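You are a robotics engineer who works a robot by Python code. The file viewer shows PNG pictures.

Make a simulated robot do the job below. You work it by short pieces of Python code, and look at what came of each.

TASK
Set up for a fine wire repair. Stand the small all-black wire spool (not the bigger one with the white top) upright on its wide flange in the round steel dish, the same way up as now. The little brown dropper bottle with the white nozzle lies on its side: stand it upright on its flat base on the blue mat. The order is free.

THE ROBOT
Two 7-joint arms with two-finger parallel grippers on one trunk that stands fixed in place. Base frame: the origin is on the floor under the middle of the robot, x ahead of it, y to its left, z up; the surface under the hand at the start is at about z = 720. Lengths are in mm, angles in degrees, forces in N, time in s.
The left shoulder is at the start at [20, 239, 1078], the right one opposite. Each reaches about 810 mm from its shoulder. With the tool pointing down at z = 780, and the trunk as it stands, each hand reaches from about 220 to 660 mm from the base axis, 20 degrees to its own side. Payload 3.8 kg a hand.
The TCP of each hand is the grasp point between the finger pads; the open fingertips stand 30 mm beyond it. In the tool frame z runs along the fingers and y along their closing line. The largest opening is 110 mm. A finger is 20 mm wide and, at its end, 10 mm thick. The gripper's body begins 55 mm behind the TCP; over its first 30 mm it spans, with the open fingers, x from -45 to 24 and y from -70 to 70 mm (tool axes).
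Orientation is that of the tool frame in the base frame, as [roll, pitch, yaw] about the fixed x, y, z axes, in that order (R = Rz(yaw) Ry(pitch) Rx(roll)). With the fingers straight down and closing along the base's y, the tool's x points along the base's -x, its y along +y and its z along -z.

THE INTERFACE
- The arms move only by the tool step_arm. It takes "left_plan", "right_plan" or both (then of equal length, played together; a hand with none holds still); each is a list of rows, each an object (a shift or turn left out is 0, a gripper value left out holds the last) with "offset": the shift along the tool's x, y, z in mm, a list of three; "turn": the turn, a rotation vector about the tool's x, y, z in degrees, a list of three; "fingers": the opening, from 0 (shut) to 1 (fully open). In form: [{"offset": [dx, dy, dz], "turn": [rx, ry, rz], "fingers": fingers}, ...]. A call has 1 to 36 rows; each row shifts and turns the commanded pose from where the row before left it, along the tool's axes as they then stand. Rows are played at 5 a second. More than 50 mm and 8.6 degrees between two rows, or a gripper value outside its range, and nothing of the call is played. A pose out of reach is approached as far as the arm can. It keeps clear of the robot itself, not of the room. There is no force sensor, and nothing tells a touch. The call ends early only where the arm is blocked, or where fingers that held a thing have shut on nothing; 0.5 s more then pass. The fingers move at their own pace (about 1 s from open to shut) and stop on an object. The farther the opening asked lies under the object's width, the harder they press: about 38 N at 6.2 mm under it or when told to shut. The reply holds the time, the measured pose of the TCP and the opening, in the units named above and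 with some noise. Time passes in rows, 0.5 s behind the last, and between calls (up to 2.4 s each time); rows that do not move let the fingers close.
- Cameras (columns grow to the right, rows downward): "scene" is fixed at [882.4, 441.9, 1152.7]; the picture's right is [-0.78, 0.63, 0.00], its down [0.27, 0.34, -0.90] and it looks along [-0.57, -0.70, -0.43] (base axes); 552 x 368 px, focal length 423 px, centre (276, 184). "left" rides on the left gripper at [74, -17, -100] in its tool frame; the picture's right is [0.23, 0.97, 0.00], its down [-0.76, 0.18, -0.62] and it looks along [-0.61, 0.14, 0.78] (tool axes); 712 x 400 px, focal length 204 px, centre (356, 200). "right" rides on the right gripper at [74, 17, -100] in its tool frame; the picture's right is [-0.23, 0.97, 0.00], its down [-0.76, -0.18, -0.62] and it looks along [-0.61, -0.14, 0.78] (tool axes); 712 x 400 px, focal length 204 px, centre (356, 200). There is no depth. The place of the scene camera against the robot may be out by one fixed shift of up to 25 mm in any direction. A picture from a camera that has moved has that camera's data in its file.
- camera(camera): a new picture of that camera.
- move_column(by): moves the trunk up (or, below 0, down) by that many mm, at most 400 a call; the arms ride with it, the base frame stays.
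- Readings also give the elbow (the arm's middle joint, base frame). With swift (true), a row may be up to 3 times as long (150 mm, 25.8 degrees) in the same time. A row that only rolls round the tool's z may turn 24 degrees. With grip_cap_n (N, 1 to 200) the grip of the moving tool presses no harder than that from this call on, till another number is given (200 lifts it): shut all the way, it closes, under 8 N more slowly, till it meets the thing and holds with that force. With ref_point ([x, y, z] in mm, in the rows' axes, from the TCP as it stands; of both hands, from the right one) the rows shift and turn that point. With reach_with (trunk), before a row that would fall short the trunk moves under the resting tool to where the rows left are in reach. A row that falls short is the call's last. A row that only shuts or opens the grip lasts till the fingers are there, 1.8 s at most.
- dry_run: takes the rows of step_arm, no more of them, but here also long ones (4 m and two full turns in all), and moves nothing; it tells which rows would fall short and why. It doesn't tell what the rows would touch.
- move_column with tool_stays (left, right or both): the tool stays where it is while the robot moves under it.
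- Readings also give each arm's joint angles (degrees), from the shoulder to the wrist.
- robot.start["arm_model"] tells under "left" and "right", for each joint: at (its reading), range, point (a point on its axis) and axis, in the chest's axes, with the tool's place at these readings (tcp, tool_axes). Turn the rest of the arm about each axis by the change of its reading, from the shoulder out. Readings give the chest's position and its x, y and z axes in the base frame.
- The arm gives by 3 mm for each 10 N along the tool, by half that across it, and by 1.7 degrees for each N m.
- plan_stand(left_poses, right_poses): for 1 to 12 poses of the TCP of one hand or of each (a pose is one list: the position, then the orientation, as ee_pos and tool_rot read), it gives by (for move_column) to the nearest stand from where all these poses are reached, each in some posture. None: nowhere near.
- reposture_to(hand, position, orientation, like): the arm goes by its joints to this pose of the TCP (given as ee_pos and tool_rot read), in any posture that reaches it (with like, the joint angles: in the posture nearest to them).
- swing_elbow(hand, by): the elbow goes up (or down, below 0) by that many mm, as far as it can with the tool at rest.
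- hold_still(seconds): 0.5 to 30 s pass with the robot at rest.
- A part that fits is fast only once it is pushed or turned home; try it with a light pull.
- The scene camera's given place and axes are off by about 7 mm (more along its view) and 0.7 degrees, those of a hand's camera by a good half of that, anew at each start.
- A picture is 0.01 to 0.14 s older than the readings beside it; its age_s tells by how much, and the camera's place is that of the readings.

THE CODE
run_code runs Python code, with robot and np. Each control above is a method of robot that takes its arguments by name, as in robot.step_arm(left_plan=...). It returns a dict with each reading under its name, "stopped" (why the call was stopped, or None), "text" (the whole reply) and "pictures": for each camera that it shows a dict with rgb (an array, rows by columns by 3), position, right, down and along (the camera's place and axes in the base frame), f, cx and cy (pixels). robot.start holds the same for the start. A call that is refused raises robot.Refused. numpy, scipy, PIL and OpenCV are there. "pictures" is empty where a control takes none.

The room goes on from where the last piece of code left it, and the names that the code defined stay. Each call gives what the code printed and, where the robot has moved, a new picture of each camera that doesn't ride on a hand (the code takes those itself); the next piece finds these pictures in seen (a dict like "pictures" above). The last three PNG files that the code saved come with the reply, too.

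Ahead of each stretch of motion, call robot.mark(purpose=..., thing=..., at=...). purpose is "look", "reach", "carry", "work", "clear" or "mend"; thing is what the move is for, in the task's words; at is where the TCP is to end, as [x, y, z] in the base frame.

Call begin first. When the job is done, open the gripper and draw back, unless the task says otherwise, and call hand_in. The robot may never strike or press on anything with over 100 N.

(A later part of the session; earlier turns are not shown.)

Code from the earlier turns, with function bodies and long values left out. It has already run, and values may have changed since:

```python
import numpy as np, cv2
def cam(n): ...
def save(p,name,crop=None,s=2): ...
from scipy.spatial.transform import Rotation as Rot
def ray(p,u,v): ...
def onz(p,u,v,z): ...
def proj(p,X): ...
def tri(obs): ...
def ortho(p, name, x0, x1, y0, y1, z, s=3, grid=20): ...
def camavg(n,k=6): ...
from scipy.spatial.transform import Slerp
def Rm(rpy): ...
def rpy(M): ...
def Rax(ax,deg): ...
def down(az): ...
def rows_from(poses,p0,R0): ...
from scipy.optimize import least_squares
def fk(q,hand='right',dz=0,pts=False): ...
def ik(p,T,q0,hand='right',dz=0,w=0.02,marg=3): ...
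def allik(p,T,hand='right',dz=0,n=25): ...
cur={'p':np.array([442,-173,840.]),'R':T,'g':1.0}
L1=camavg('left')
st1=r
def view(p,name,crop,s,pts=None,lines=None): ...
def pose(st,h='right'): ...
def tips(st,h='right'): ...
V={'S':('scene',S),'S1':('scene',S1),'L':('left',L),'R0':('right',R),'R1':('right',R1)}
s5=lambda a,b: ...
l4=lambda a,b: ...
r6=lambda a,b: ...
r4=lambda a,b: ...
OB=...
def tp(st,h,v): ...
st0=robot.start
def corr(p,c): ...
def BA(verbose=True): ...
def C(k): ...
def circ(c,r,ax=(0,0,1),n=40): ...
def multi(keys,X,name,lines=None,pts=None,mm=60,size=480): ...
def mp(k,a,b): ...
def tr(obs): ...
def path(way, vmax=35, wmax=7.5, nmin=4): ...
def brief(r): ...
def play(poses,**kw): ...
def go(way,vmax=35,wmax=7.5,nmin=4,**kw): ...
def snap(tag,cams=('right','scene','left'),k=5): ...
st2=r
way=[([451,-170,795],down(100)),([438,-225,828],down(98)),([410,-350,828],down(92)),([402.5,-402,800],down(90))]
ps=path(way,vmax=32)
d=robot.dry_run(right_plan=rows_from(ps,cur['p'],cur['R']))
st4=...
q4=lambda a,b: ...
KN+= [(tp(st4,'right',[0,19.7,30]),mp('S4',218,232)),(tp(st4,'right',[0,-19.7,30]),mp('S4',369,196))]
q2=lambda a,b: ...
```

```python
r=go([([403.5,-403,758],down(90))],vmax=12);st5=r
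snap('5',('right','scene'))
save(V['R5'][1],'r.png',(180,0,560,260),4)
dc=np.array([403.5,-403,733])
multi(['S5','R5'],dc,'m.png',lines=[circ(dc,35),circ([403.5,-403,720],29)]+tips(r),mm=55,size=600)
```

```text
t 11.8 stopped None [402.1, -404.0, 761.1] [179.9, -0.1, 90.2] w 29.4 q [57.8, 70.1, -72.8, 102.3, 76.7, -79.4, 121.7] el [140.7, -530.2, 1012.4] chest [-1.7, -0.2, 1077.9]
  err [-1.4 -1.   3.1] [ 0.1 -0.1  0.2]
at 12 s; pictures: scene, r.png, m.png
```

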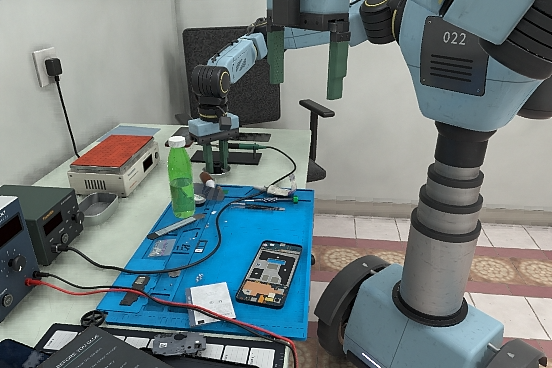

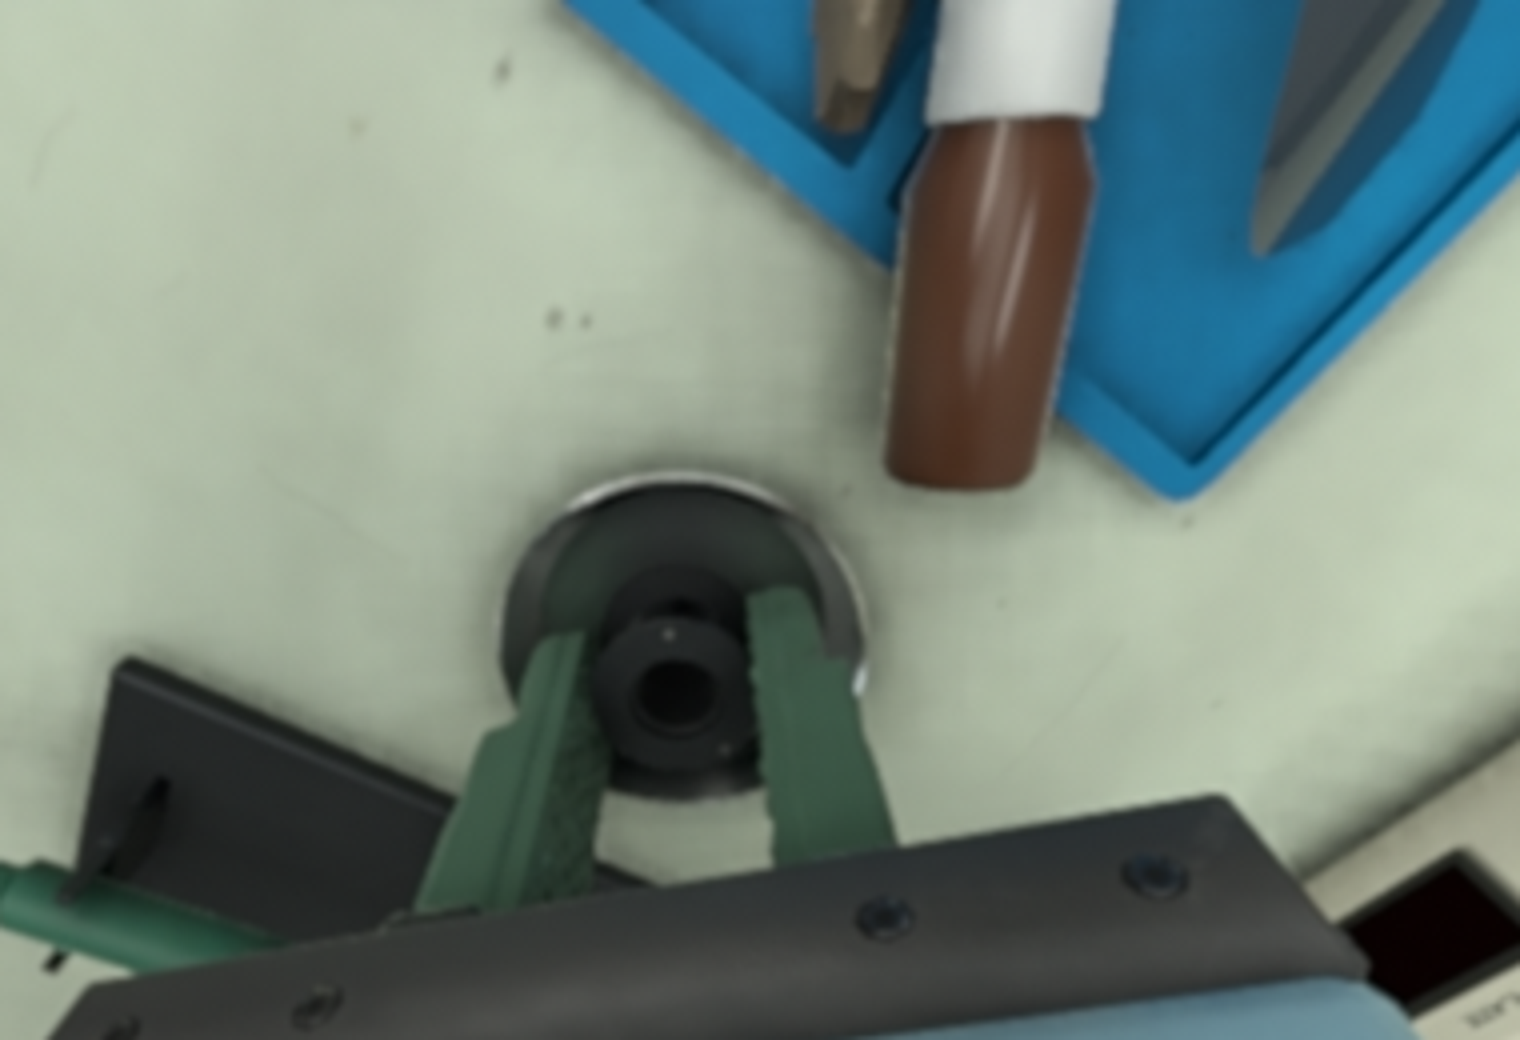

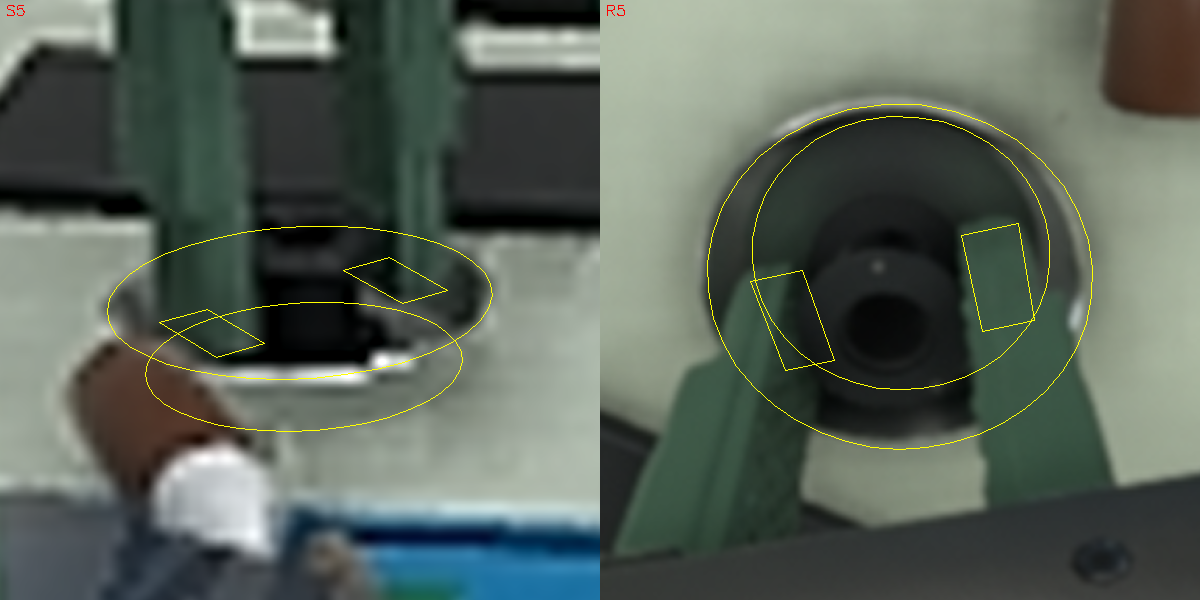

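```python
for k,st in [('R0',st0),('R1',st1),('R2',st2),('R4',st4),('R5',st5)]:
    p,T=pose(st);print(k,(T.T@(V[k][1]['position']-p)).round(1),(T.T@V[k][1]['along']).round(3))
multi(['S','R0','L','R4','R5'],[462,-345,735],'n.png',mm=50,size=500)
```

```text
R0 [ 73.2  19.4 -98. ] [-0.608 -0.145  0.781]
R1 [  73.5   17.9 -100.5] [-0.606 -0.141  0.783]
R2 [ 72.6  17.9 -99.5] [-0.608 -0.14   0.782]
R4 [ 73.2  20.  -99.4] [-0.608 -0.145  0.781]
R5 [ 76.1  18.7 -99.8] [-0.609 -0.144  0.78 ]
at 12 s; pictures: n.png
```

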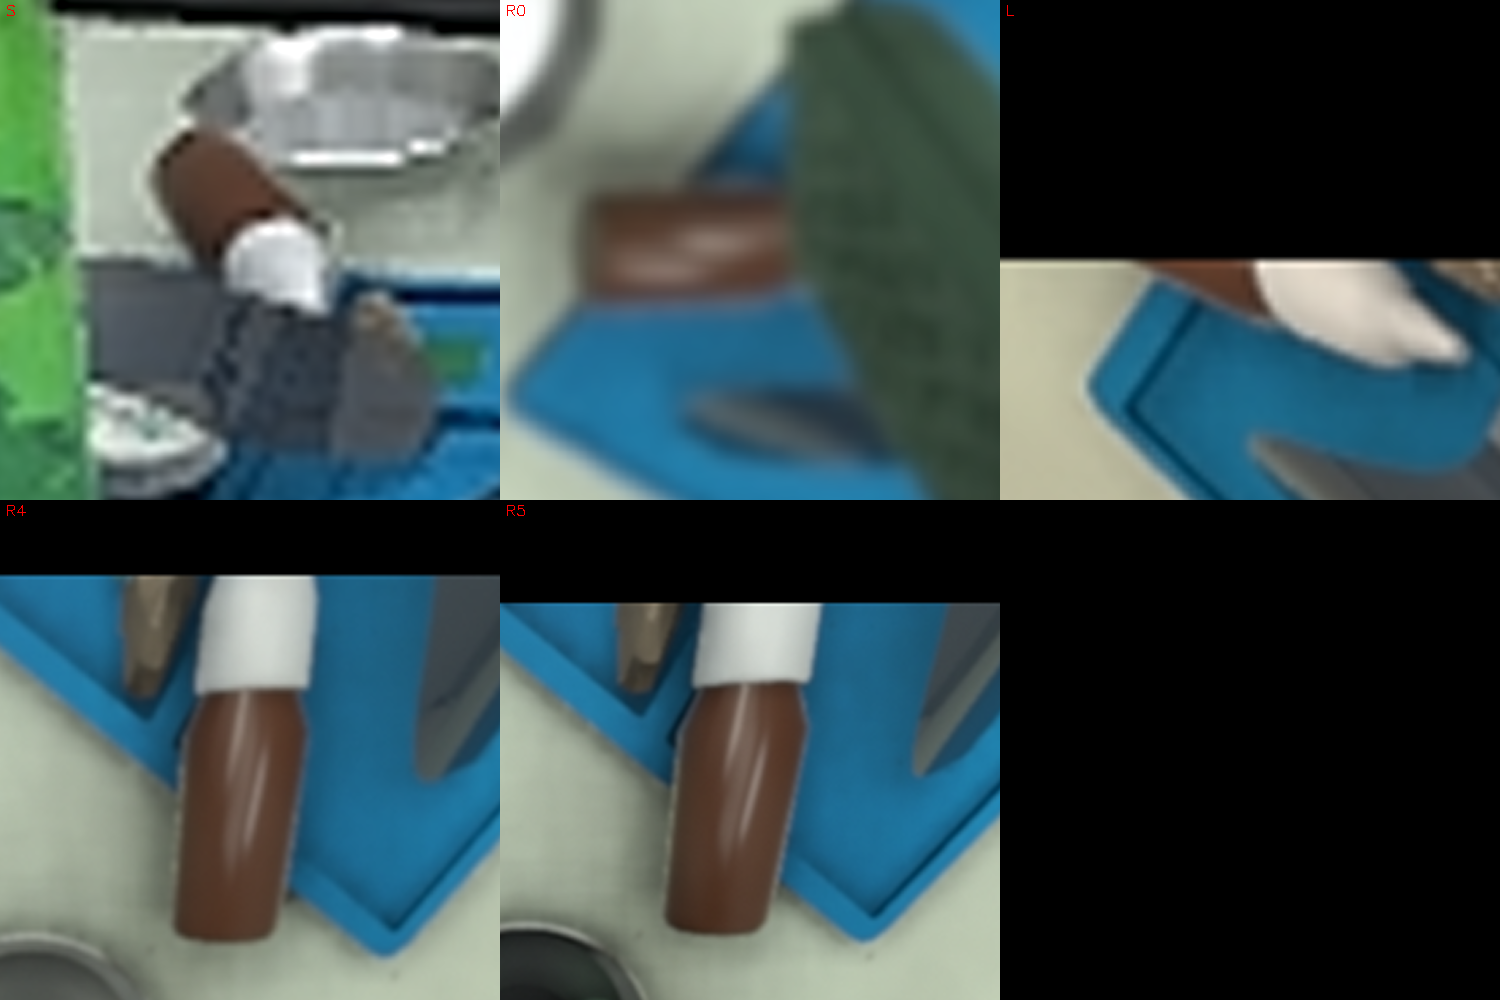

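```python
q5=lambda a,b:('R5',180+a/4,b/4)
OB['sp1']=[q4(545,93),q5(503,69)];OB['sp2']=[q4(583,291),q5(554,318),r6(398,326)];OB['sp3']=[q4(1106,464),q5(1187,522)]
OB['matFR'].append(q5(1181,503));OB['solbase'].append(q5(126,656))
BS=[mp('R4',174,915),mp('R4',177,820),mp('R4',182,748),mp('R4',276,915),mp('R4',294,820),mp('R4',307,738),
mp('R5',665,912),mp('R5',671,820),mp('R5',679,745),mp('R5',768,912),mp('R5',788,820),mp('R5',808,730),
mp('R0',610,192),mp('R0',700,190),mp('R0',610,303),mp('R0',750,300),mp('S',168,222),mp('S',190,255),mp('S',240,146),mp('S',280,190),mp('L',1160,277),mp('L',1230,310)]
BB=[mp('R4',222,942),mp('R5',716,935),mp('R0',580,250),mp('S',172,143)]
BCs=[mp('R4',197,680),mp('R4',202,615),mp('R4',311,675),mp('R4',318,605),mp('R5',694,675),mp('R5',701,612),mp('R5',812,670),mp('R5',821,610),mp('L',1320,348)]
BCe=[mp('R4',250,689),mp('R5',752,682),mp('L',1257,280),mp('S',248,228)]
BT=[mp('L',1468,353)]
Vraw=dict(V)
def fromtcp(k,st,h='right'):
    p,T=pose(st,h);q=dict(Vraw[k][1]);q['position']=p+T@np.array([73.8,18.2,-99.6])
    B=Bnom;q['right'],q['down'],q['along']=(T@B).T
    return q
Bnom=Rot.from_matrix([pose(st)[1].T@np.stack([Vraw[k][1][a] for a in ('right','down','along')],1) for k,st in [('R0',st0),('R1',st1),('R2',st2),('R4',st4),('R5',st5)]]).mean().as_matrix()
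def axd(az,el): return np.array([np.cos(np.radians(az))*np.cos(np.radians(el)),np.sin(np.radians(az))*np.cos(np.radians(el)),np.sin(np.radians(el))])
def d_line(ob,b,a):
    o,d=ray(C(ob[0]),ob[1],ob[2]);n=np.cross(d,a);return abs((o-b)@n)/np.linalg.norm(n)
def d_circ(ob,c,r,a):
    o,d=ray(C(ob[0]),ob[1],ob[2]);Pc=np.array(circ(c,r,a,400))-o
    return np.linalg.norm(Pc-np.outer(Pc@d,d),axis=1).min()
def fitb():
    def f(x):
        b=x[:3];a=axd(x[3],x[4]);rb,rc,hc,ht=x[5:9]
        res=[d_line(o,b,a)-rb for o in BS]+[d_line(o,b,a)-rc for o in BCs]+[d_circ(o,b,rb-1,a) for o in BB]+[d_circ(o,b+a*hc,rc,a) for o in BCe]
        for ob in BT:
            o,d=ray(C(ob[0]),ob[1],ob[2]);v=b+a*ht-o;res+=list(v-d*(v@d))
        return np.array(res)
    s=least_squares(f,[453,-377,738,77,-3,11,10,42,70]);print(s.x.round(1),'rms',np.sqrt((s.fun**2).mean()).round(2));print(s.fun.round(1));return s.x
print('--- given camera poses');PT=BA(True);xa=fitb()
for k,st in [('R0',st0),('R1',st1),('R2',st2),('R4',st4),('R5',st5)]: V[k]=('right',fromtcp(k,st))
print('--- from TCP');PT=BA(True);xb=fitb()
```

```text
--- given camera poses
spooltop [ 452.4 -167.6  742.2] [[0.1, 0.4], [0.2, 0.2], [-0.0, 0.3], [0.5, -0.1], [-0.7, 0.3]]
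chip [ 511.9 -237.7  720.2] [[0.1, 0.1], [0.1, -0.6], [0.5, 0.1]]
screw [ 513.7 -190.4  721. ] [[-0.2, 0.2], [0.1, -0.6], [0.2, -0.2], [0.4, 0.0], [-0.0, 0.1]]
sim [ 605.2 -135.4  720.7] [[-0.0, 0.0], [-0.4, -0.1], [-0.1, 0.3], [-0.1, -0.3]]
matNR [ 281.8 -179.5  724.3] [[-0.3, -0.2], [-0.1, 0.0], [-0.2, -0.2]]
knob [ 351.1 -163.1  728.7] [[0.3, 0.1], [0.3, 0.0], [-0.1, 0.1]]
tweez [ 389.9 -154.1  721.5] [[0.1, 0.4], [-0.2, 0.3], [0.5, -0.3], [-0.5, 0.3]]
glue [ 394.4 -257.3  737.5] [[-0.0, -0.7], [-0.1, -0.2], [0.3, -0.2]]
matFR [ 494.6 -395.7  725.5] [[0.1, 0.3], [0.1, 1.4], [-1.5, -0.4], [0.2, 0.5]]
cap [ 564.  -267.2  886.3] [[0.2, 0.2], [-0.1, 0.1]]
phone [480.5 -51.4 725.7] [[-0.2, 0.1], [0.2, 0.0]]
matNL [595.4 139.  720.1] [[-0.1, -0.1], [0.2, 0.1], [-0.0, -0.2]]
screw2 [ 557.4 -158.2  721.1] [[-0.3, -0.0], [0.5, -0.5], [-0.3, 0.2]]
solbase [ 289.5 -382.1  720. ] [[-1.2, -0.6], [0.1, 0.2], [-0.1, 1.0], [0.4, 0.8]]
sp1 [ 404.  -318.   753.9] [[0.2, -0.4], [-0.2, 0.3]]
sp2 [ 395.4 -344.7  717.4] [[-1.0, -0.6], [0.8, 0.5], [0.1, -0.1]]
sp3 [ 503.6 -406.3  710.2] [[-0.0, 0.0], [0.0, -0.0]]
kn R1 [ 0.2 -0.8]
kn R1 [ 1.8 -1. ]
kn L [0.2 0.9]
kn L [ 0.  -0.6]
kn S1 [ 0.2 -1. ]
kn S1 [-0.2 -0.6]
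kn S1 [-0.6 -0.2]
kn S1 [0.4 0. ]
kn S [-0.  -0.5]
kn S [-0.2 -0.6]
kn S4 [ 0.2 -0.3]
kn S4 [-0.3 -0.6]
scene [-9.19 -0.56 -7.93 -0.16 -0.1  -0.33]
left [ 1.11  5.22 16.    0.16  0.06 -0.49]
right [ 3.03  7.19 -6.    0.59  0.07  0.08]
[ 454.1 -377.1  735.6   78.4   -0.3   11.6   10.5   42.5   71.1] rms 0.71
[-0.7  0.2  0.2 -0.   0.6  0.5  0.2  0.9  0.9 -0.3 -0.2 -0.1  0.1 -0.  -1.5 -1.3 -1.  -0.2 -0.9 -0.7  1.4  1.2 -0.6 -0.5  0.5 -0.1  0.5  0.4 -0.5 -1.1  1.3
  0.4  0.1  1.1  1.2  0.1  0.2  0.6  0.4 -0.1  0.  -0. ]
--- from TCP
spooltop [ 452.1 -167.6  741.6] [[0.1, 0.7], [0.3, 0.3], [-0.2, 0.3], [0.4, -0.4], [-0.9, 0.9]]
chip [ 511.6 -237.9  719.9] [[0.0, 0.1], [0.0, -0.7], [0.5, -0.0]]
screw [ 513.7 -190.2  720.5] [[-0.3, 0.4], [0.3, -0.3], [0.1, -0.2], [0.7, -0.4], [-0.3, 0.7]]
sim [ 604.6 -135.7  720.2] [[0.0, -0.1], [-0.6, -0.3], [-0.4, 0.1], [0.1, -0.4]]
matNR [ 280.8 -180.1  723.9] [[-0.3, -0.1], [-0.1, -0.0], [-0.1, -0.1]]
knob [ 350.7 -162.5  729.5] [[0.5, -0.1], [-0.3, -0.5], [0.3, 0.4]]
tweez [ 389.2 -154.   721. ] [[0.3, 0.6], [-0.0, 0.1], [0.1, -0.7], [-0.1, 0.8]]
glue [ 394.  -257.8  737.4] [[-0.1, -0.8], [-0.1, -0.3], [0.3, -0.3]]
matFR [ 494.4 -396.7  724.7] [[-0.1, 0.2], [-0.1, 0.8], [-0.8, 1.0], [0.2, -1.0]]
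cap [ 564.  -267.3  886. ] [[0.2, 0.2], [-0.1, 0.1]]
phone [480.1 -51.3 725.5] [[-0.1, 0.1], [0.2, 0.0]]
matNL [594.6 139.4 719.7] [[-0.1, -0.1], [0.3, -0.0], [-0.1, 0.0]]
screw2 [ 557.6 -157.7  720. ] [[0.1, 0.2], [1.1, -1.4], [-0.8, 0.7]]
solbase [ 288.9 -383.5  720.7] [[0.6, 0.8], [0.1, 0.0], [-0.3, 0.6], [-0.7, -0.4]]
sp1 [ 390.8 -311.3  673.9] [[-0.6, 0.8], [0.4, -0.6]]
sp2 [ 394.8 -346.   719.2] [[0.4, 1.8], [-0.3, -0.7], [0.2, -0.1]]
sp3 [ 498.3 -403.   719.9] [[-0.4, 1.1], [0.3, -0.7]]
kn R1 [ 0.  -0.4]
kn R1 [ 1.6 -0.9]
kn L [0.1 0.8]
kn L [-0.2 -0.7]
kn S1 [ 0.1 -1.1]
kn S1 [-0.3 -0.6]
kn S1 [-0.8 -0.2]
kn S1 [0.4 0. ]
kn S [ 0.2 -0.4]
kn S [-0.1 -0.5]
kn S4 [ 0.2 -0.3]
kn S4 [-0.3 -0.6]
scene [-8.56  0.01 -8.33 -0.12 -0.12 -0.42]
left [ 1.16  5.48 15.96  0.25  0.09 -0.49]
right [ 3.86  7.13 -6.42  0.46 -0.1  -0.15]
[ 453.7 -377.9  735.8   78.8   -0.8   11.6   10.5   42.7   71.6] rms 0.71
[ 0.3  1.1  1.1 -1.  -0.3 -0.3 -0.2  0.5  0.4 -0.1  0.1  0.3 -0.7 -0.8 -0.7 -0.4 -0.7  0.  -1.2 -1.   1.4  1.4  0.2  0.2 -0.2 -0.8 -0.  -0.1 -0.1 -0.6  1.6
  0.5  1.3  1.1  0.7  0.4  0.4  0.4  0.5 -0.5  0.1 -0.1]
at 12 s; pictures: none, as the robot has not moved
```

```python
def box(p,T,x0,x1,y0,y1,z0,z1):
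    c=lambda x,y,z:p+T@np.array([x,y,z],float)
    ls=[[c(x0,y0,z),c(x1,y0,z),c(x1,y1,z),c(x0,y1,z),c(x0,y0,z)] for z in (z0,z1)]
    return ls+[[c(x,y,z0),c(x,y,z1)] for x in (x0,x1) for y in (y0,y1)]
p,T=pose(st1);V['L1']=('left',L1)
G=np.array([564,-267.3])
ls=box(p,T,-24,24,-60,60,-100,-55)+[circ([*G,z],r_) for z,r_ in [(722,20),(745,25),(800,25),(835,24),(868,16),(886,16)]]+box(p,T,65,105,0,36,-125,-90)
multi(['S1','L1'],[490,-200,860],'m.png',lines=ls,mm=150,size=750)
p,T=pose(st5)
b0=np.array([454,-377.5,735.7]);a0=axd(78.5,-0.5)
prof=[(0,11.4),(18,11.6),(36,11.6),(42.6,10.5),(56,10.3),(71,2)]
bl=lambda b,a:[circ(b+a*h,r_,a) for h,r_ in prof]
multi(['S','R0','L','R4','R5'],[462,-345,735],'n.png',mm=50,size=500,lines=bl(b0,a0))
print('film tip',tr([q4(1147,238),q5(1262,256),l4(146,101),r6(382,636)]))
print('stone end',tr([q4(815,140),q5(845,132)]))
print('film top',tr([l4(325,32),s5(470,670)]))
```

```text
film tip (array([ 496.2, -359.1,  733.7]), [[-2.0, 1.8], [-0.4, -1.6], [-0.3, 1.4], [0.3, -0.3]])
stone end (array([ 443.3, -332.7,  719.4]), [[0.2, 1.7], [-0.2, -2.1]])
film top (array([ 456.4, -289.3,  726.2]), [[1.2, -0.7], [-0.8, -0.4]])
at 12 s; pictures: m.png, n.png
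```

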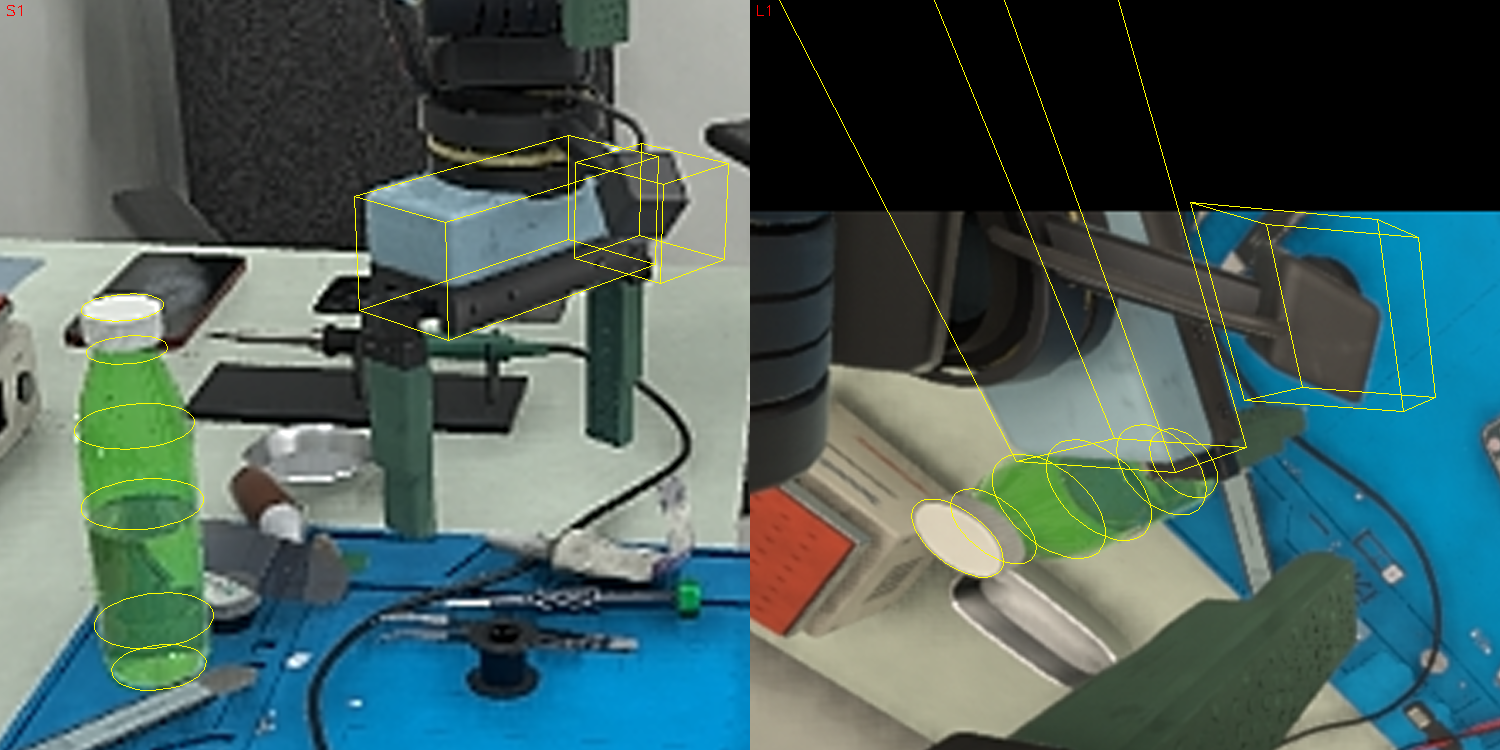

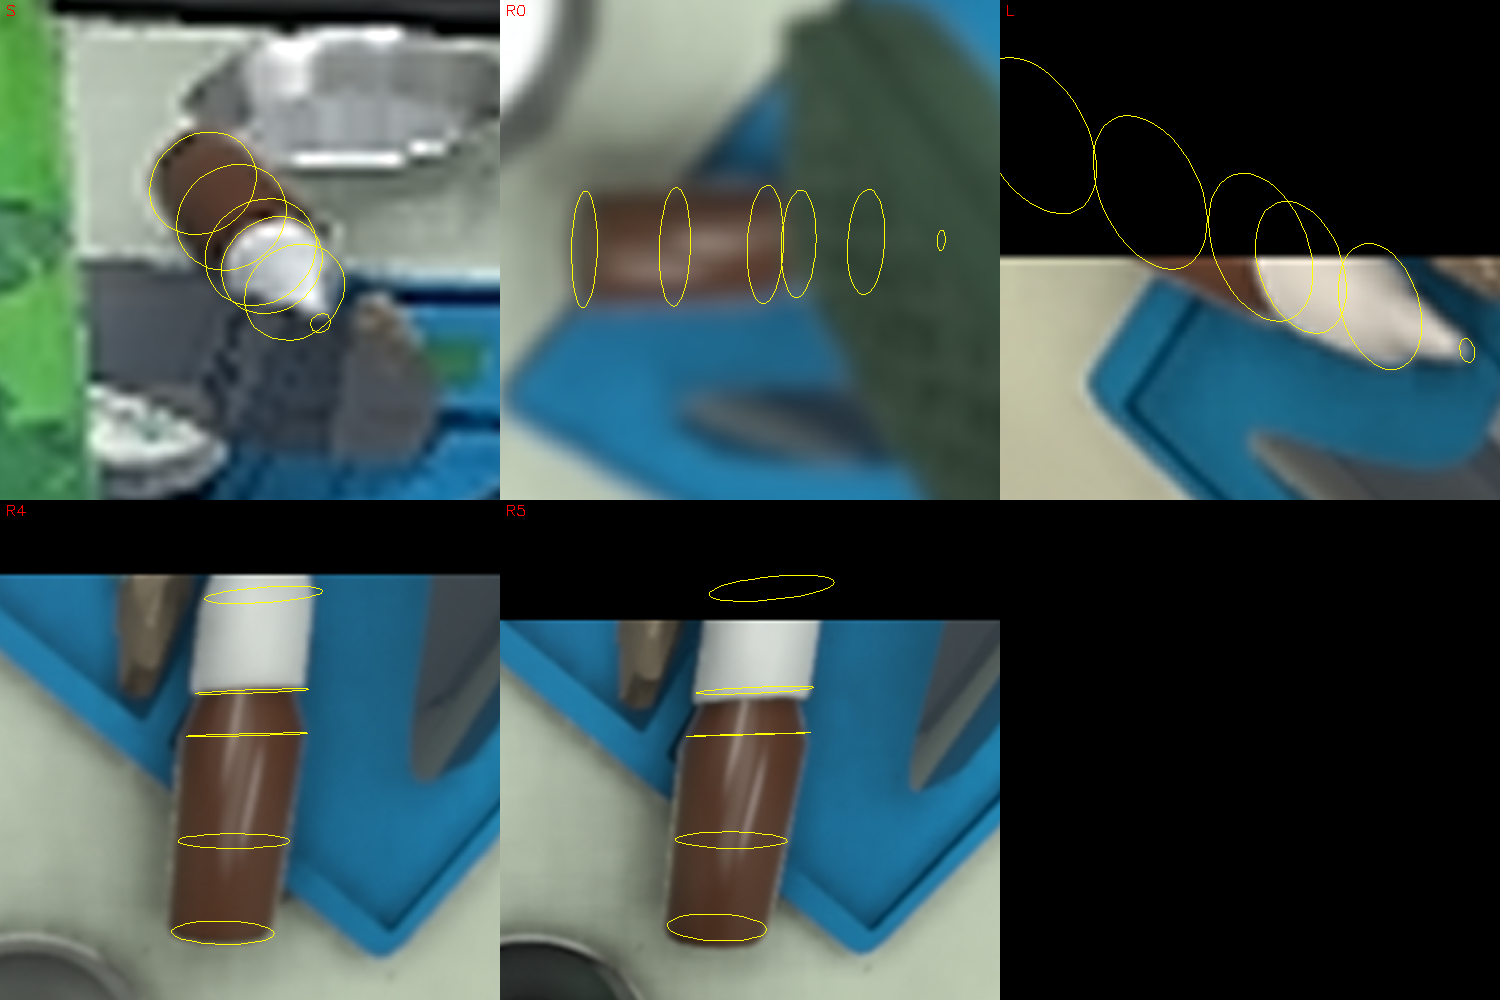

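```python
def boxpts(x0,x1,y0,y1,z0,z1,s=6):
    g=np.meshgrid(*[np.linspace(a,b,max(2,int(abs(b-a)/s)+1)) for a,b in((x0,x1),(y0,y1),(z0,z1))]);return np.stack([a.ravel() for a in g],1)
def hand_pts(w):
    h=w/2
    return np.vstack([boxpts(-24,24,-60,60,-100,-55),boxpts(-45,-20,-25,25,-100,-55),boxpts(62,100,0,38,-128,-88),boxpts(-36,36,-36,36,-145,-100),boxpts(-45,45,-45,45,-235,-145,9),
      boxpts(-10,10,h,h+10,5,30,4),boxpts(-10,10,-h-10,-h,5,30,4),boxpts(-11,11,h,h+15,-55,5),boxpts(-11,11,-h-15,-h,-55,5)])
def clr(p,T,w):
    X=hand_pts(w)@T.T+p
    rr=np.interp(X[:,2],[720,835,868,886],[24,24,16,16]);dr=np.linalg.norm(X[:,:2]-G,axis=1)-rr
    dz=np.maximum(X[:,2]-886,0);dd=np.where(dz>0,np.hypot(np.maximum(dr,0),dz),dr)
    return round(dd.min(),1),round(X[:,2].min(),1)
def grasp(b,az,th=28,roll=6,h0=20,d=6):
    a=axd(az,0);T=Rax(a,-roll)@down(az)@Rax([0,1,0],-th)
    return b+a*h0-T[:,2]*(30-d),T
pg,Tg=grasp(b0,78.5,roll=7);print(pg.round(1),Tg.round(2),clr(pg,Tg,37))
pre=pg+np.array([-3,6,36]);print(clr(pre,Tg,37))
way=[([403,-403,792],down(90)),([425,-378,806],down(85)@Rax([0,1,0],-12)),(pre,Tg)]
ps=path(way,vmax=22,wmax=6.5)
for q in ps: print(q[0].round(),clr(q[0],q[1],37))
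aT=Tg.T@a0;bT=Tg.T@(b0-pg);print(aT,bT)
def place(xy,az,z=720.5):
    T=down(az)@Rax([0,1,0],62);v=T@aT;ax=np.cross(v,[0,0,1.]);T=Rot.from_rotvec(ax/max(np.linalg.norm(ax),1e-9)*np.arccos(np.clip(v[2],-1,1))).as_matrix()@T
    return np.array([*xy,z])-T@bT,T
pp,Tp=place((470,-140),72);print(pp,clr(pp,Tp,40))
seq=ps+[(pg,Tg),(pg+[-5,0,50],Tg),(pp+[0,0,40],Tp),(pp,Tp)]
print(robot.dry_run(right_plan=rows_from(seq,cur['p'],cur['R']))['text'])
```

```text
[ 457.7 -346.3  756.7] [[ 0.23  0.97  0.01]
 [ 0.85 -0.2  -0.48]
 [-0.47  0.12 -0.88]] (np.float64(26.3), np.float64(722.3))
(np.float64(33.3), np.float64(758.3))
[ 403. -403.  767.] (np.float64(108.7), np.float64(737.1))
[ 403. -403.  783.] (np.float64(112.1), np.float64(752.9))
[ 404. -402.  795.] (np.float64(109.5), np.float64(764.4))
[ 412. -393.  802.] (np.float64(93.8), np.float64(771.2))
[ 424. -380.  806.] (np.float64(76.7), np.float64(774.5))
[ 432. -369.  806.] (np.float64(65.4), np.float64(773.2))
[ 441. -359.  803.] (np.float64(54.7), np.float64(770.0))
[ 448. -350.  799.] (np.float64(45.1), np.float64(765.4))
[ 452. -343.  795.] (np.float64(37.1), np.float64(761.0))
[ 455. -340.  793.] (np.float64(33.3), np.float64(758.3))
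[ 0.8869803  -0.0010635  -0.46180605] [-17.65895186   0.          33.38943126]
[ 463.39979008 -160.42064957  751.58258356] (np.float64(44.6), np.float64(728.8))
every row is in reach
at 12 s; pictures: scene
```

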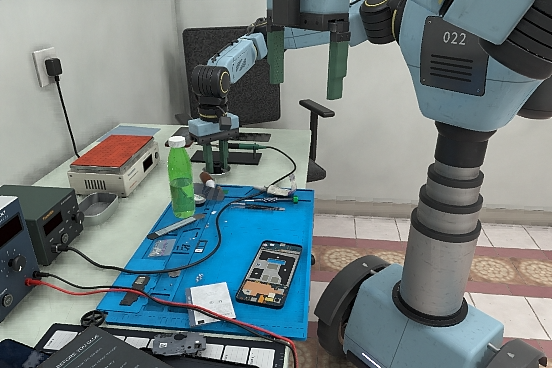

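```python
pg,Tg=grasp(b0,78.5,roll=5);pre=pg+np.array([-2,6,32]);print(clr(pg,Tg,37),clr(pre,Tg,37))
robot.mark(purpose='clear',thing='small all-black wire spool',at=[403,-403,760])
r=play([(np.array([402.8,-403.5,760.3]),down(90),37/110),(np.array([402.8,-403.5,760.3]),down(90),37/110)])
assert r['right_grip_width']>34
robot.mark(purpose='reach',thing='little brown dropper bottle',at=pg.round().tolist())
r=go([([402.8,-403.5,792],down(90)),([425,-378,804],down(85)@Rax([0,1,0],-12)),(pre,Tg)],vmax=22,wmax=6.5);st6=r
snap('6')
save(V['R6'][1],'r.png',(180,0,560,260),4)
multi(['S6','R6','L6'],[450,-360,745],'n.png',mm=70,size=500,lines=bl(b0,a0)+tips(r))
```

```text
(np.float64(23.1), np.float64(723.3)) (np.float64(29.3), np.float64(755.3))
t 12.3 stopped None [402.4, -403.9, 761.3] [179.9, -0.1, 90.2] w 36.1 q [57.7, 70.2, -72.8, 102.4, 76.7, -79.3, 121.7] el [140.5, -531.4, 1012.7] chest [-1.2, -0.4, 1077.7]
  err [-0.4 -0.4  1. ] [ 0.1 -0.1  0.2]
t 14.6 stopped None [454.9, -339.2, 788.8] [174.2, 28.1, 76.0] w 36.4 q [67.9, 47.1, -80.7, 97.0, 56.1, -107.1, 150.1] el [245.4, -454.9, 990.9] chest [0.8, 0.3, 1076.9]
  err [-1.5  1.3 -0. ] [-0.24 -0.07  0.22]
at 15 s; pictures: scene, r.png, n.png
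```

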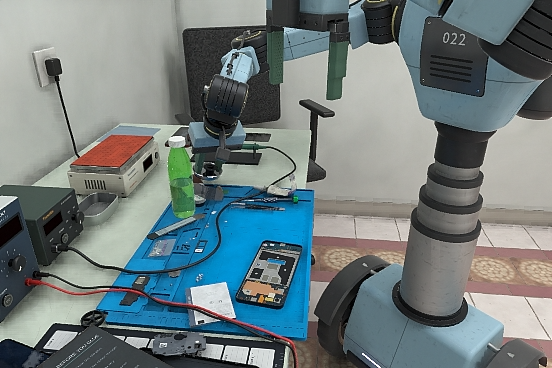

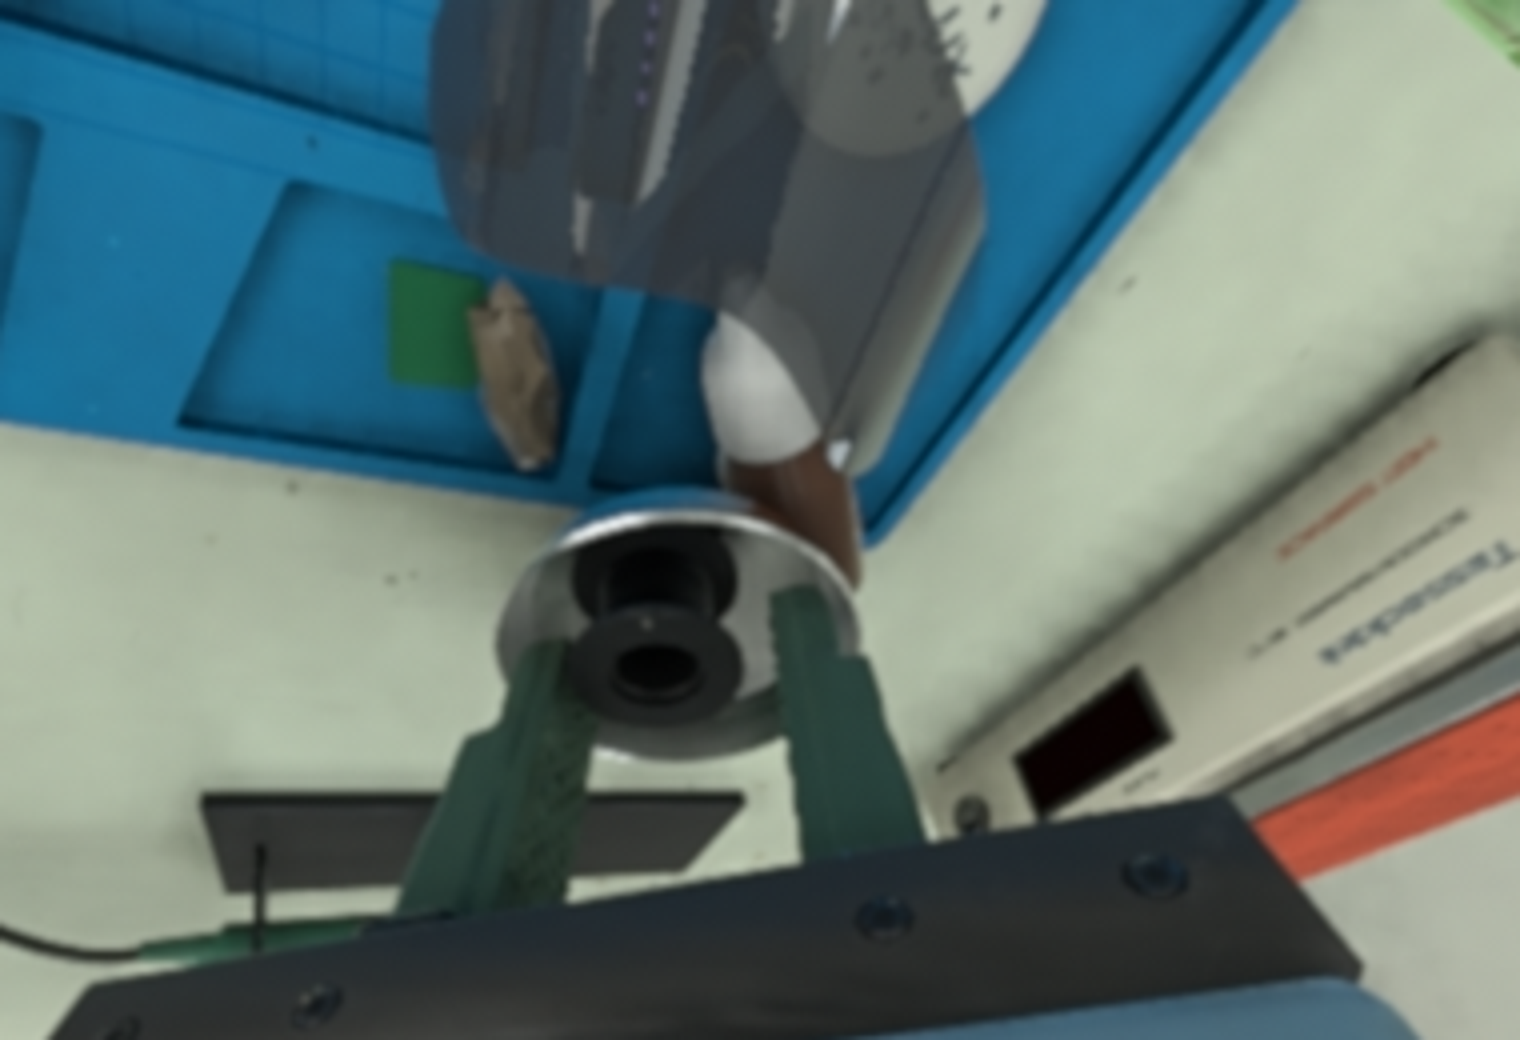

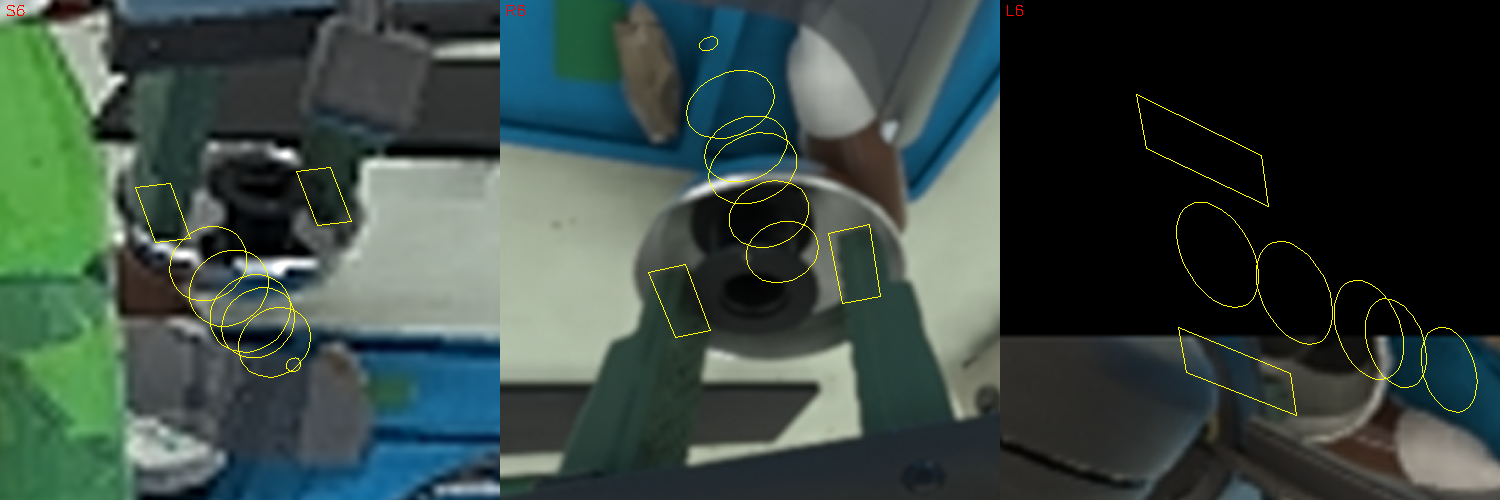

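```python
snap('7')
print(np.abs(V['R7'][1]['rgb'].astype(int)-V['R6'][1]['rgb']).mean())
multi(['S7','R7','L7'],[452,-355,752],'n.png',mm=48,size=520)
view(C('R7'),'r.png',(280,90,420,210),9)
view(C('S7'),'s.png',(165,140,255,215),13)
```

```text
3.615799391385768
at 15 s; pictures: n.png, r.png, s.png
```

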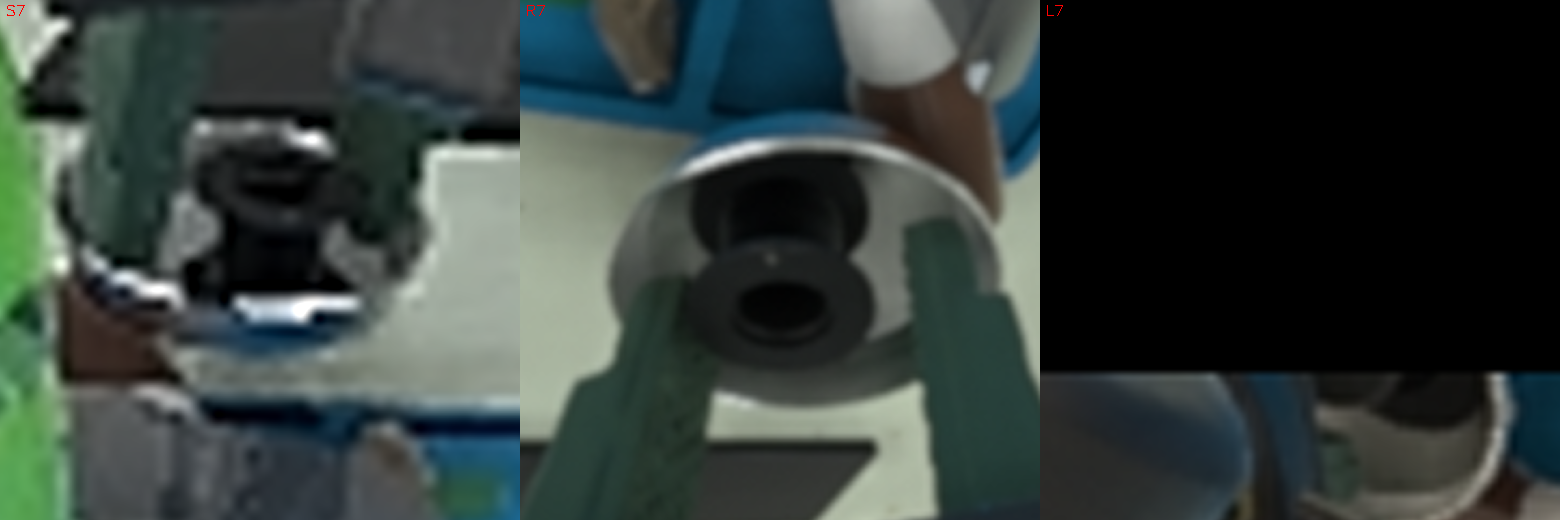

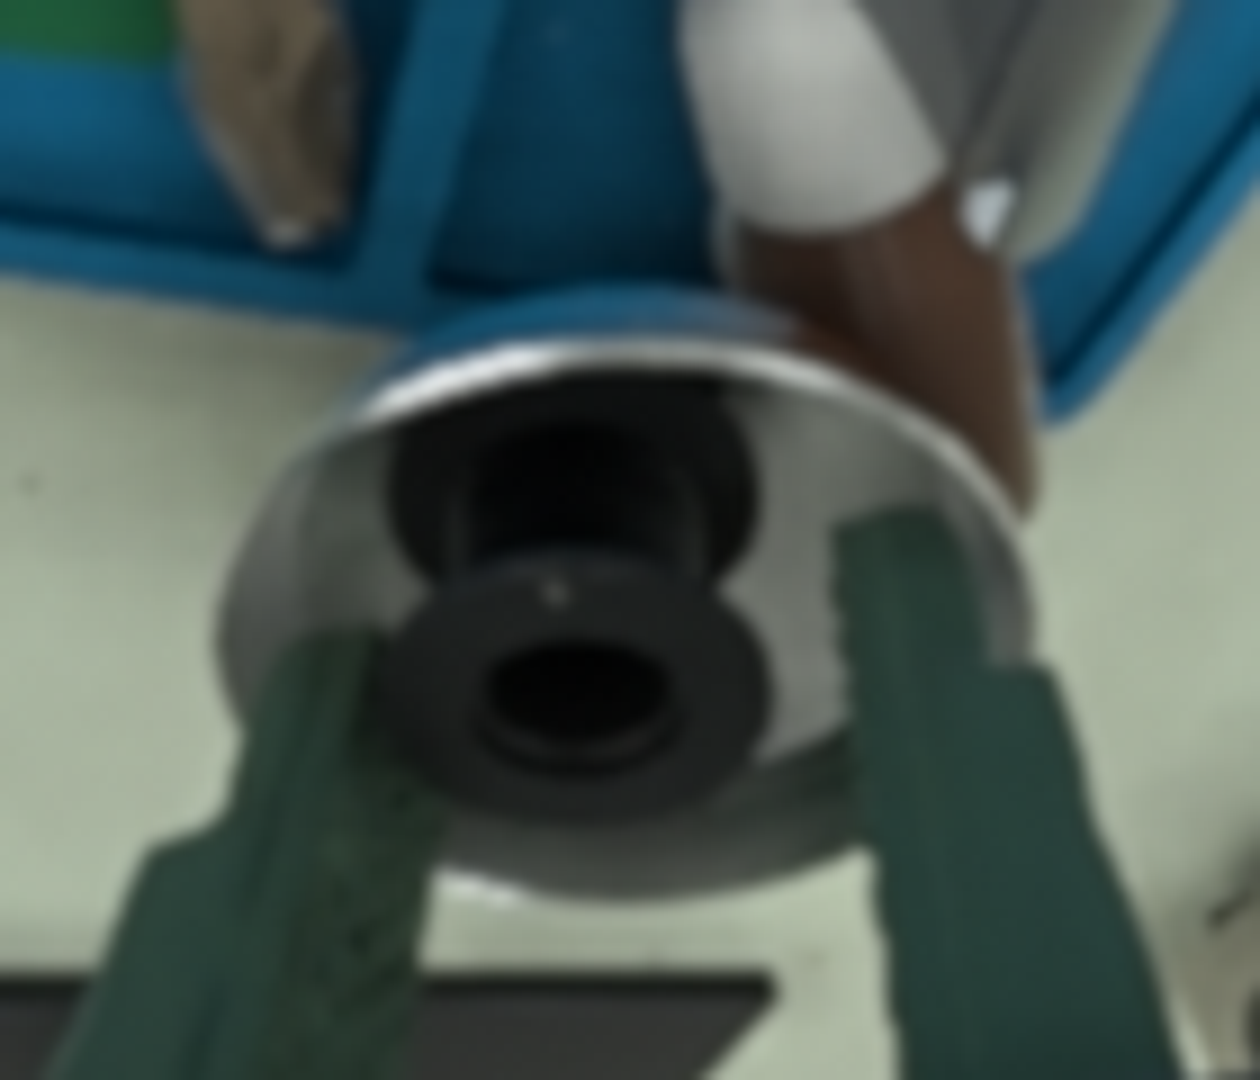

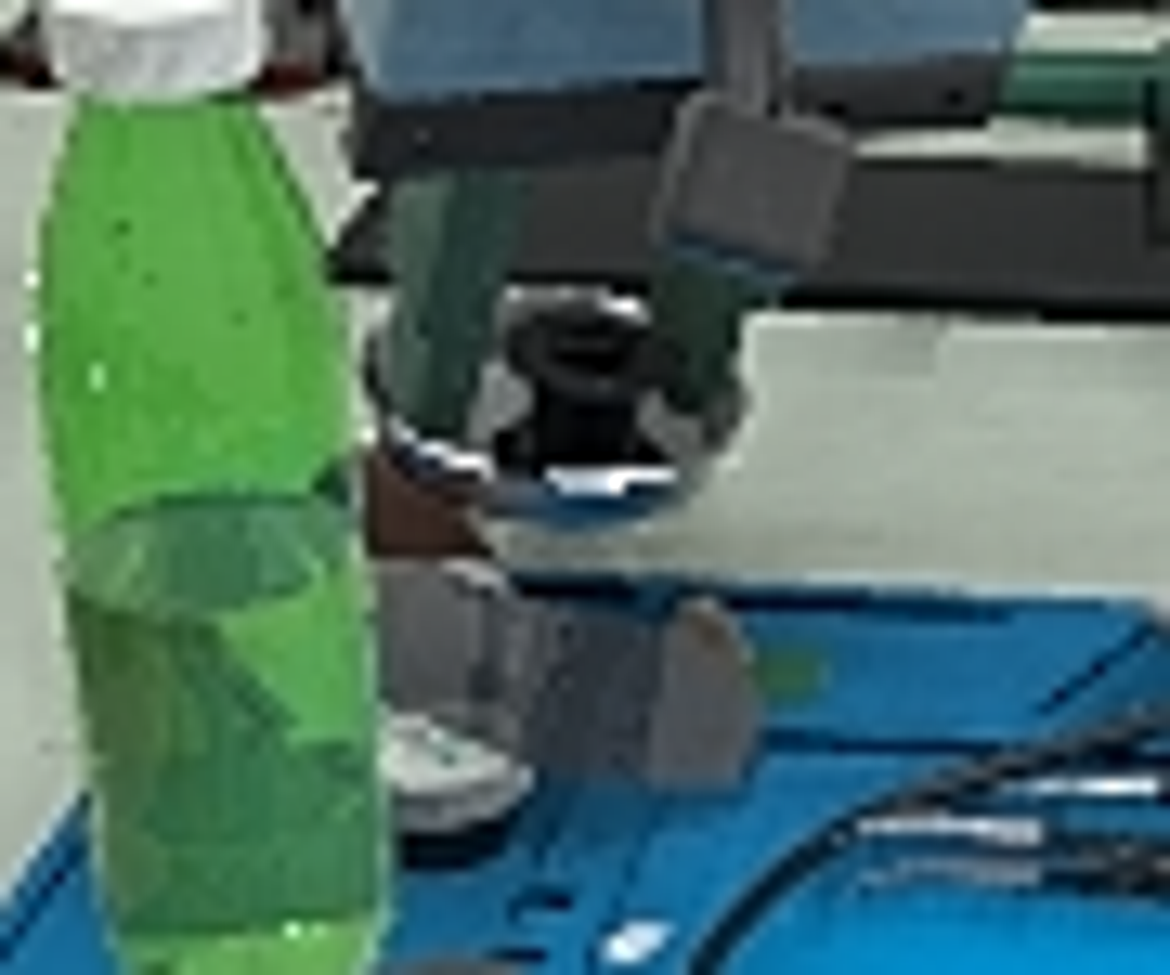

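```python
r9=lambda a,b:('R7',280+a/9,90+b/9); s13=lambda a,b:('S7',165+a/13,140+b/13)
RIM=[r9(216,640),r9(270,490),r9(400,385),r9(630,340),r9(850,385),r9(990,485),r9(1036,630),r9(850,852),r9(630,905),r9(470,897),r9(240,725),
 s13(366,370),s13(395,440),s13(470,478),s13(600,488),s13(746,400),s13(720,450),s13(540,288),s13(620,297),mp('L7',1507,400),mp('L7',1498,460),mp('L7',1455,510)]
def fitrim(RIM,c0,r0=None):
    def f(x):
        n=np.array([x[3],x[4],1.]);n/=np.linalg.norm(n);res=[]
        for ob in RIM:
            o,d=ray(C(ob[0]),ob[1],ob[2]);X=o+d*((x[:3]-o)@n)/(d@n);res.append(np.linalg.norm(X-x[:3])-x[5])
        if r0: res.append((x[5]-r0)*2)
        return np.array(res)
    s=least_squares(f,[*c0,0,0,35]);n=np.array([s.x[3],s.x[4],1.]);n/=np.linalg.norm(n)
    print('rim c',s.x[:3].round(1),'n',n.round(3),'tilt',np.degrees(np.arccos(n[2])).round(1),'r',s.x[5].round(1),s.fun.round(1));return s.x[:3],n
c7,n7=fitrim(RIM,[452,-352,765])
p,T=pose(st6)
print('in tool',(T.T@(c7-p)).round(1),(T.T@n7).round(3),np.degrees(np.arccos(-(T.T@n7)[2])))
X,e=tr([r9(578,692),s13(585,352)]);print('spool top',X,e,(T.T@(X-p)).round(1),X-c7)
multi(['S7','R7','L7'],[452,-355,752],'n.png',mm=48,size=520,lines=[circ(c7,35,n7),circ(c7-n7*13,29,n7),circ(X,15,n7),circ(X-21*n7,15,n7)]+tips(st6))
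```

```text
rim c [ 455.  -355.7  761.2] n [-0.035  0.183  0.983] tilt 10.7 r 34.2 [ 0.1  0.   0.  -1.  -1.   0.2  1.3  0.5 -0.8  0.2 -0.2 -1.3  0.2  0.8 -0.2  0.   0.3 -0.2  0.4  0.3  0.1  0.2]
in tool [-1.1  0.9 32.1] [-0.314  0.018 -0.949] 18.307924520409045
spool top [ 456.2 -340.5  773. ] [[0.7, 0.4], [0.2, 0.1]] [ 6.6  0.1 14.5] [ 1.15003592 15.24500653 11.773     ]
at 15 s; pictures: n.png
```

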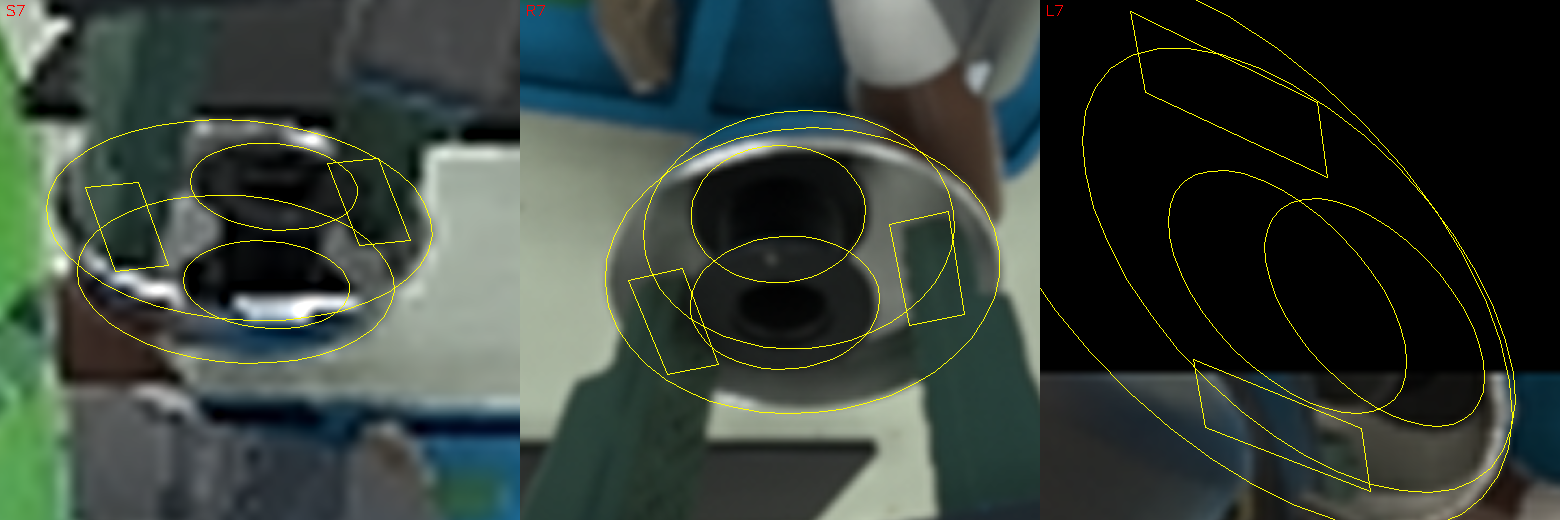

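```python
p,T=pose(st6)
cT=T.T@(c7-p);nT=T.T@n7
def level(Tc,vT):
    v=Tc@vT;ax=np.cross(v,[0,0,1.]);return Rot.from_rotvec(ax/np.linalg.norm(ax)*np.arccos(v[2])).as_matrix()@Tc
Tl=Rax([0,0,1],10)@level(cur['R'],nT)
Tm=Slerp([0,1],Rot.from_matrix([cur['R'],Tl]))(0.55).as_matrix()
w1=np.array([430,-378,761])-Tm@cT;w2=np.array([403.5,-402.5,741])-Tl@cT
print(w1,w2,rpy(Tl))
robot.mark(purpose='mend',thing='round steel dish',at=(w2-[0,0,8]).round().tolist())
r=go([(w1,Tm),(w2,Tl)],vmax=8,wmax=2);st8=r
snap('8',('right','scene'))
c8=np.array([403.5,-402.5,741])
multi(['S8','R8'],c8,'n.png',mm=48,size=700,lines=[circ(c8,34.2)])
save(V['R8'][1],'r.png',(180,0,560,260),4)
```

```text
[ 429.26462163 -364.36899134  790.11502844] [ 402.43928255 -391.2959197   771.12264136] [178.90416624  18.27622108  87.64260035]
t 17.9 stopped None [402.1, -390.9, 771.0] [178.8, 18.6, 87.4] w 36.4 q [62.1, 63.8, -77.9, 108.3, 60.9, -94.3, 137.4] el [172.9, -515.7, 1005.2] chest [0.6, 0.1, 1076.9]
  err [-0.3  0.4 -0.1] [-0.33 -0.08 -0.21]
at 18 s; pictures: scene, n.png, r.png
```

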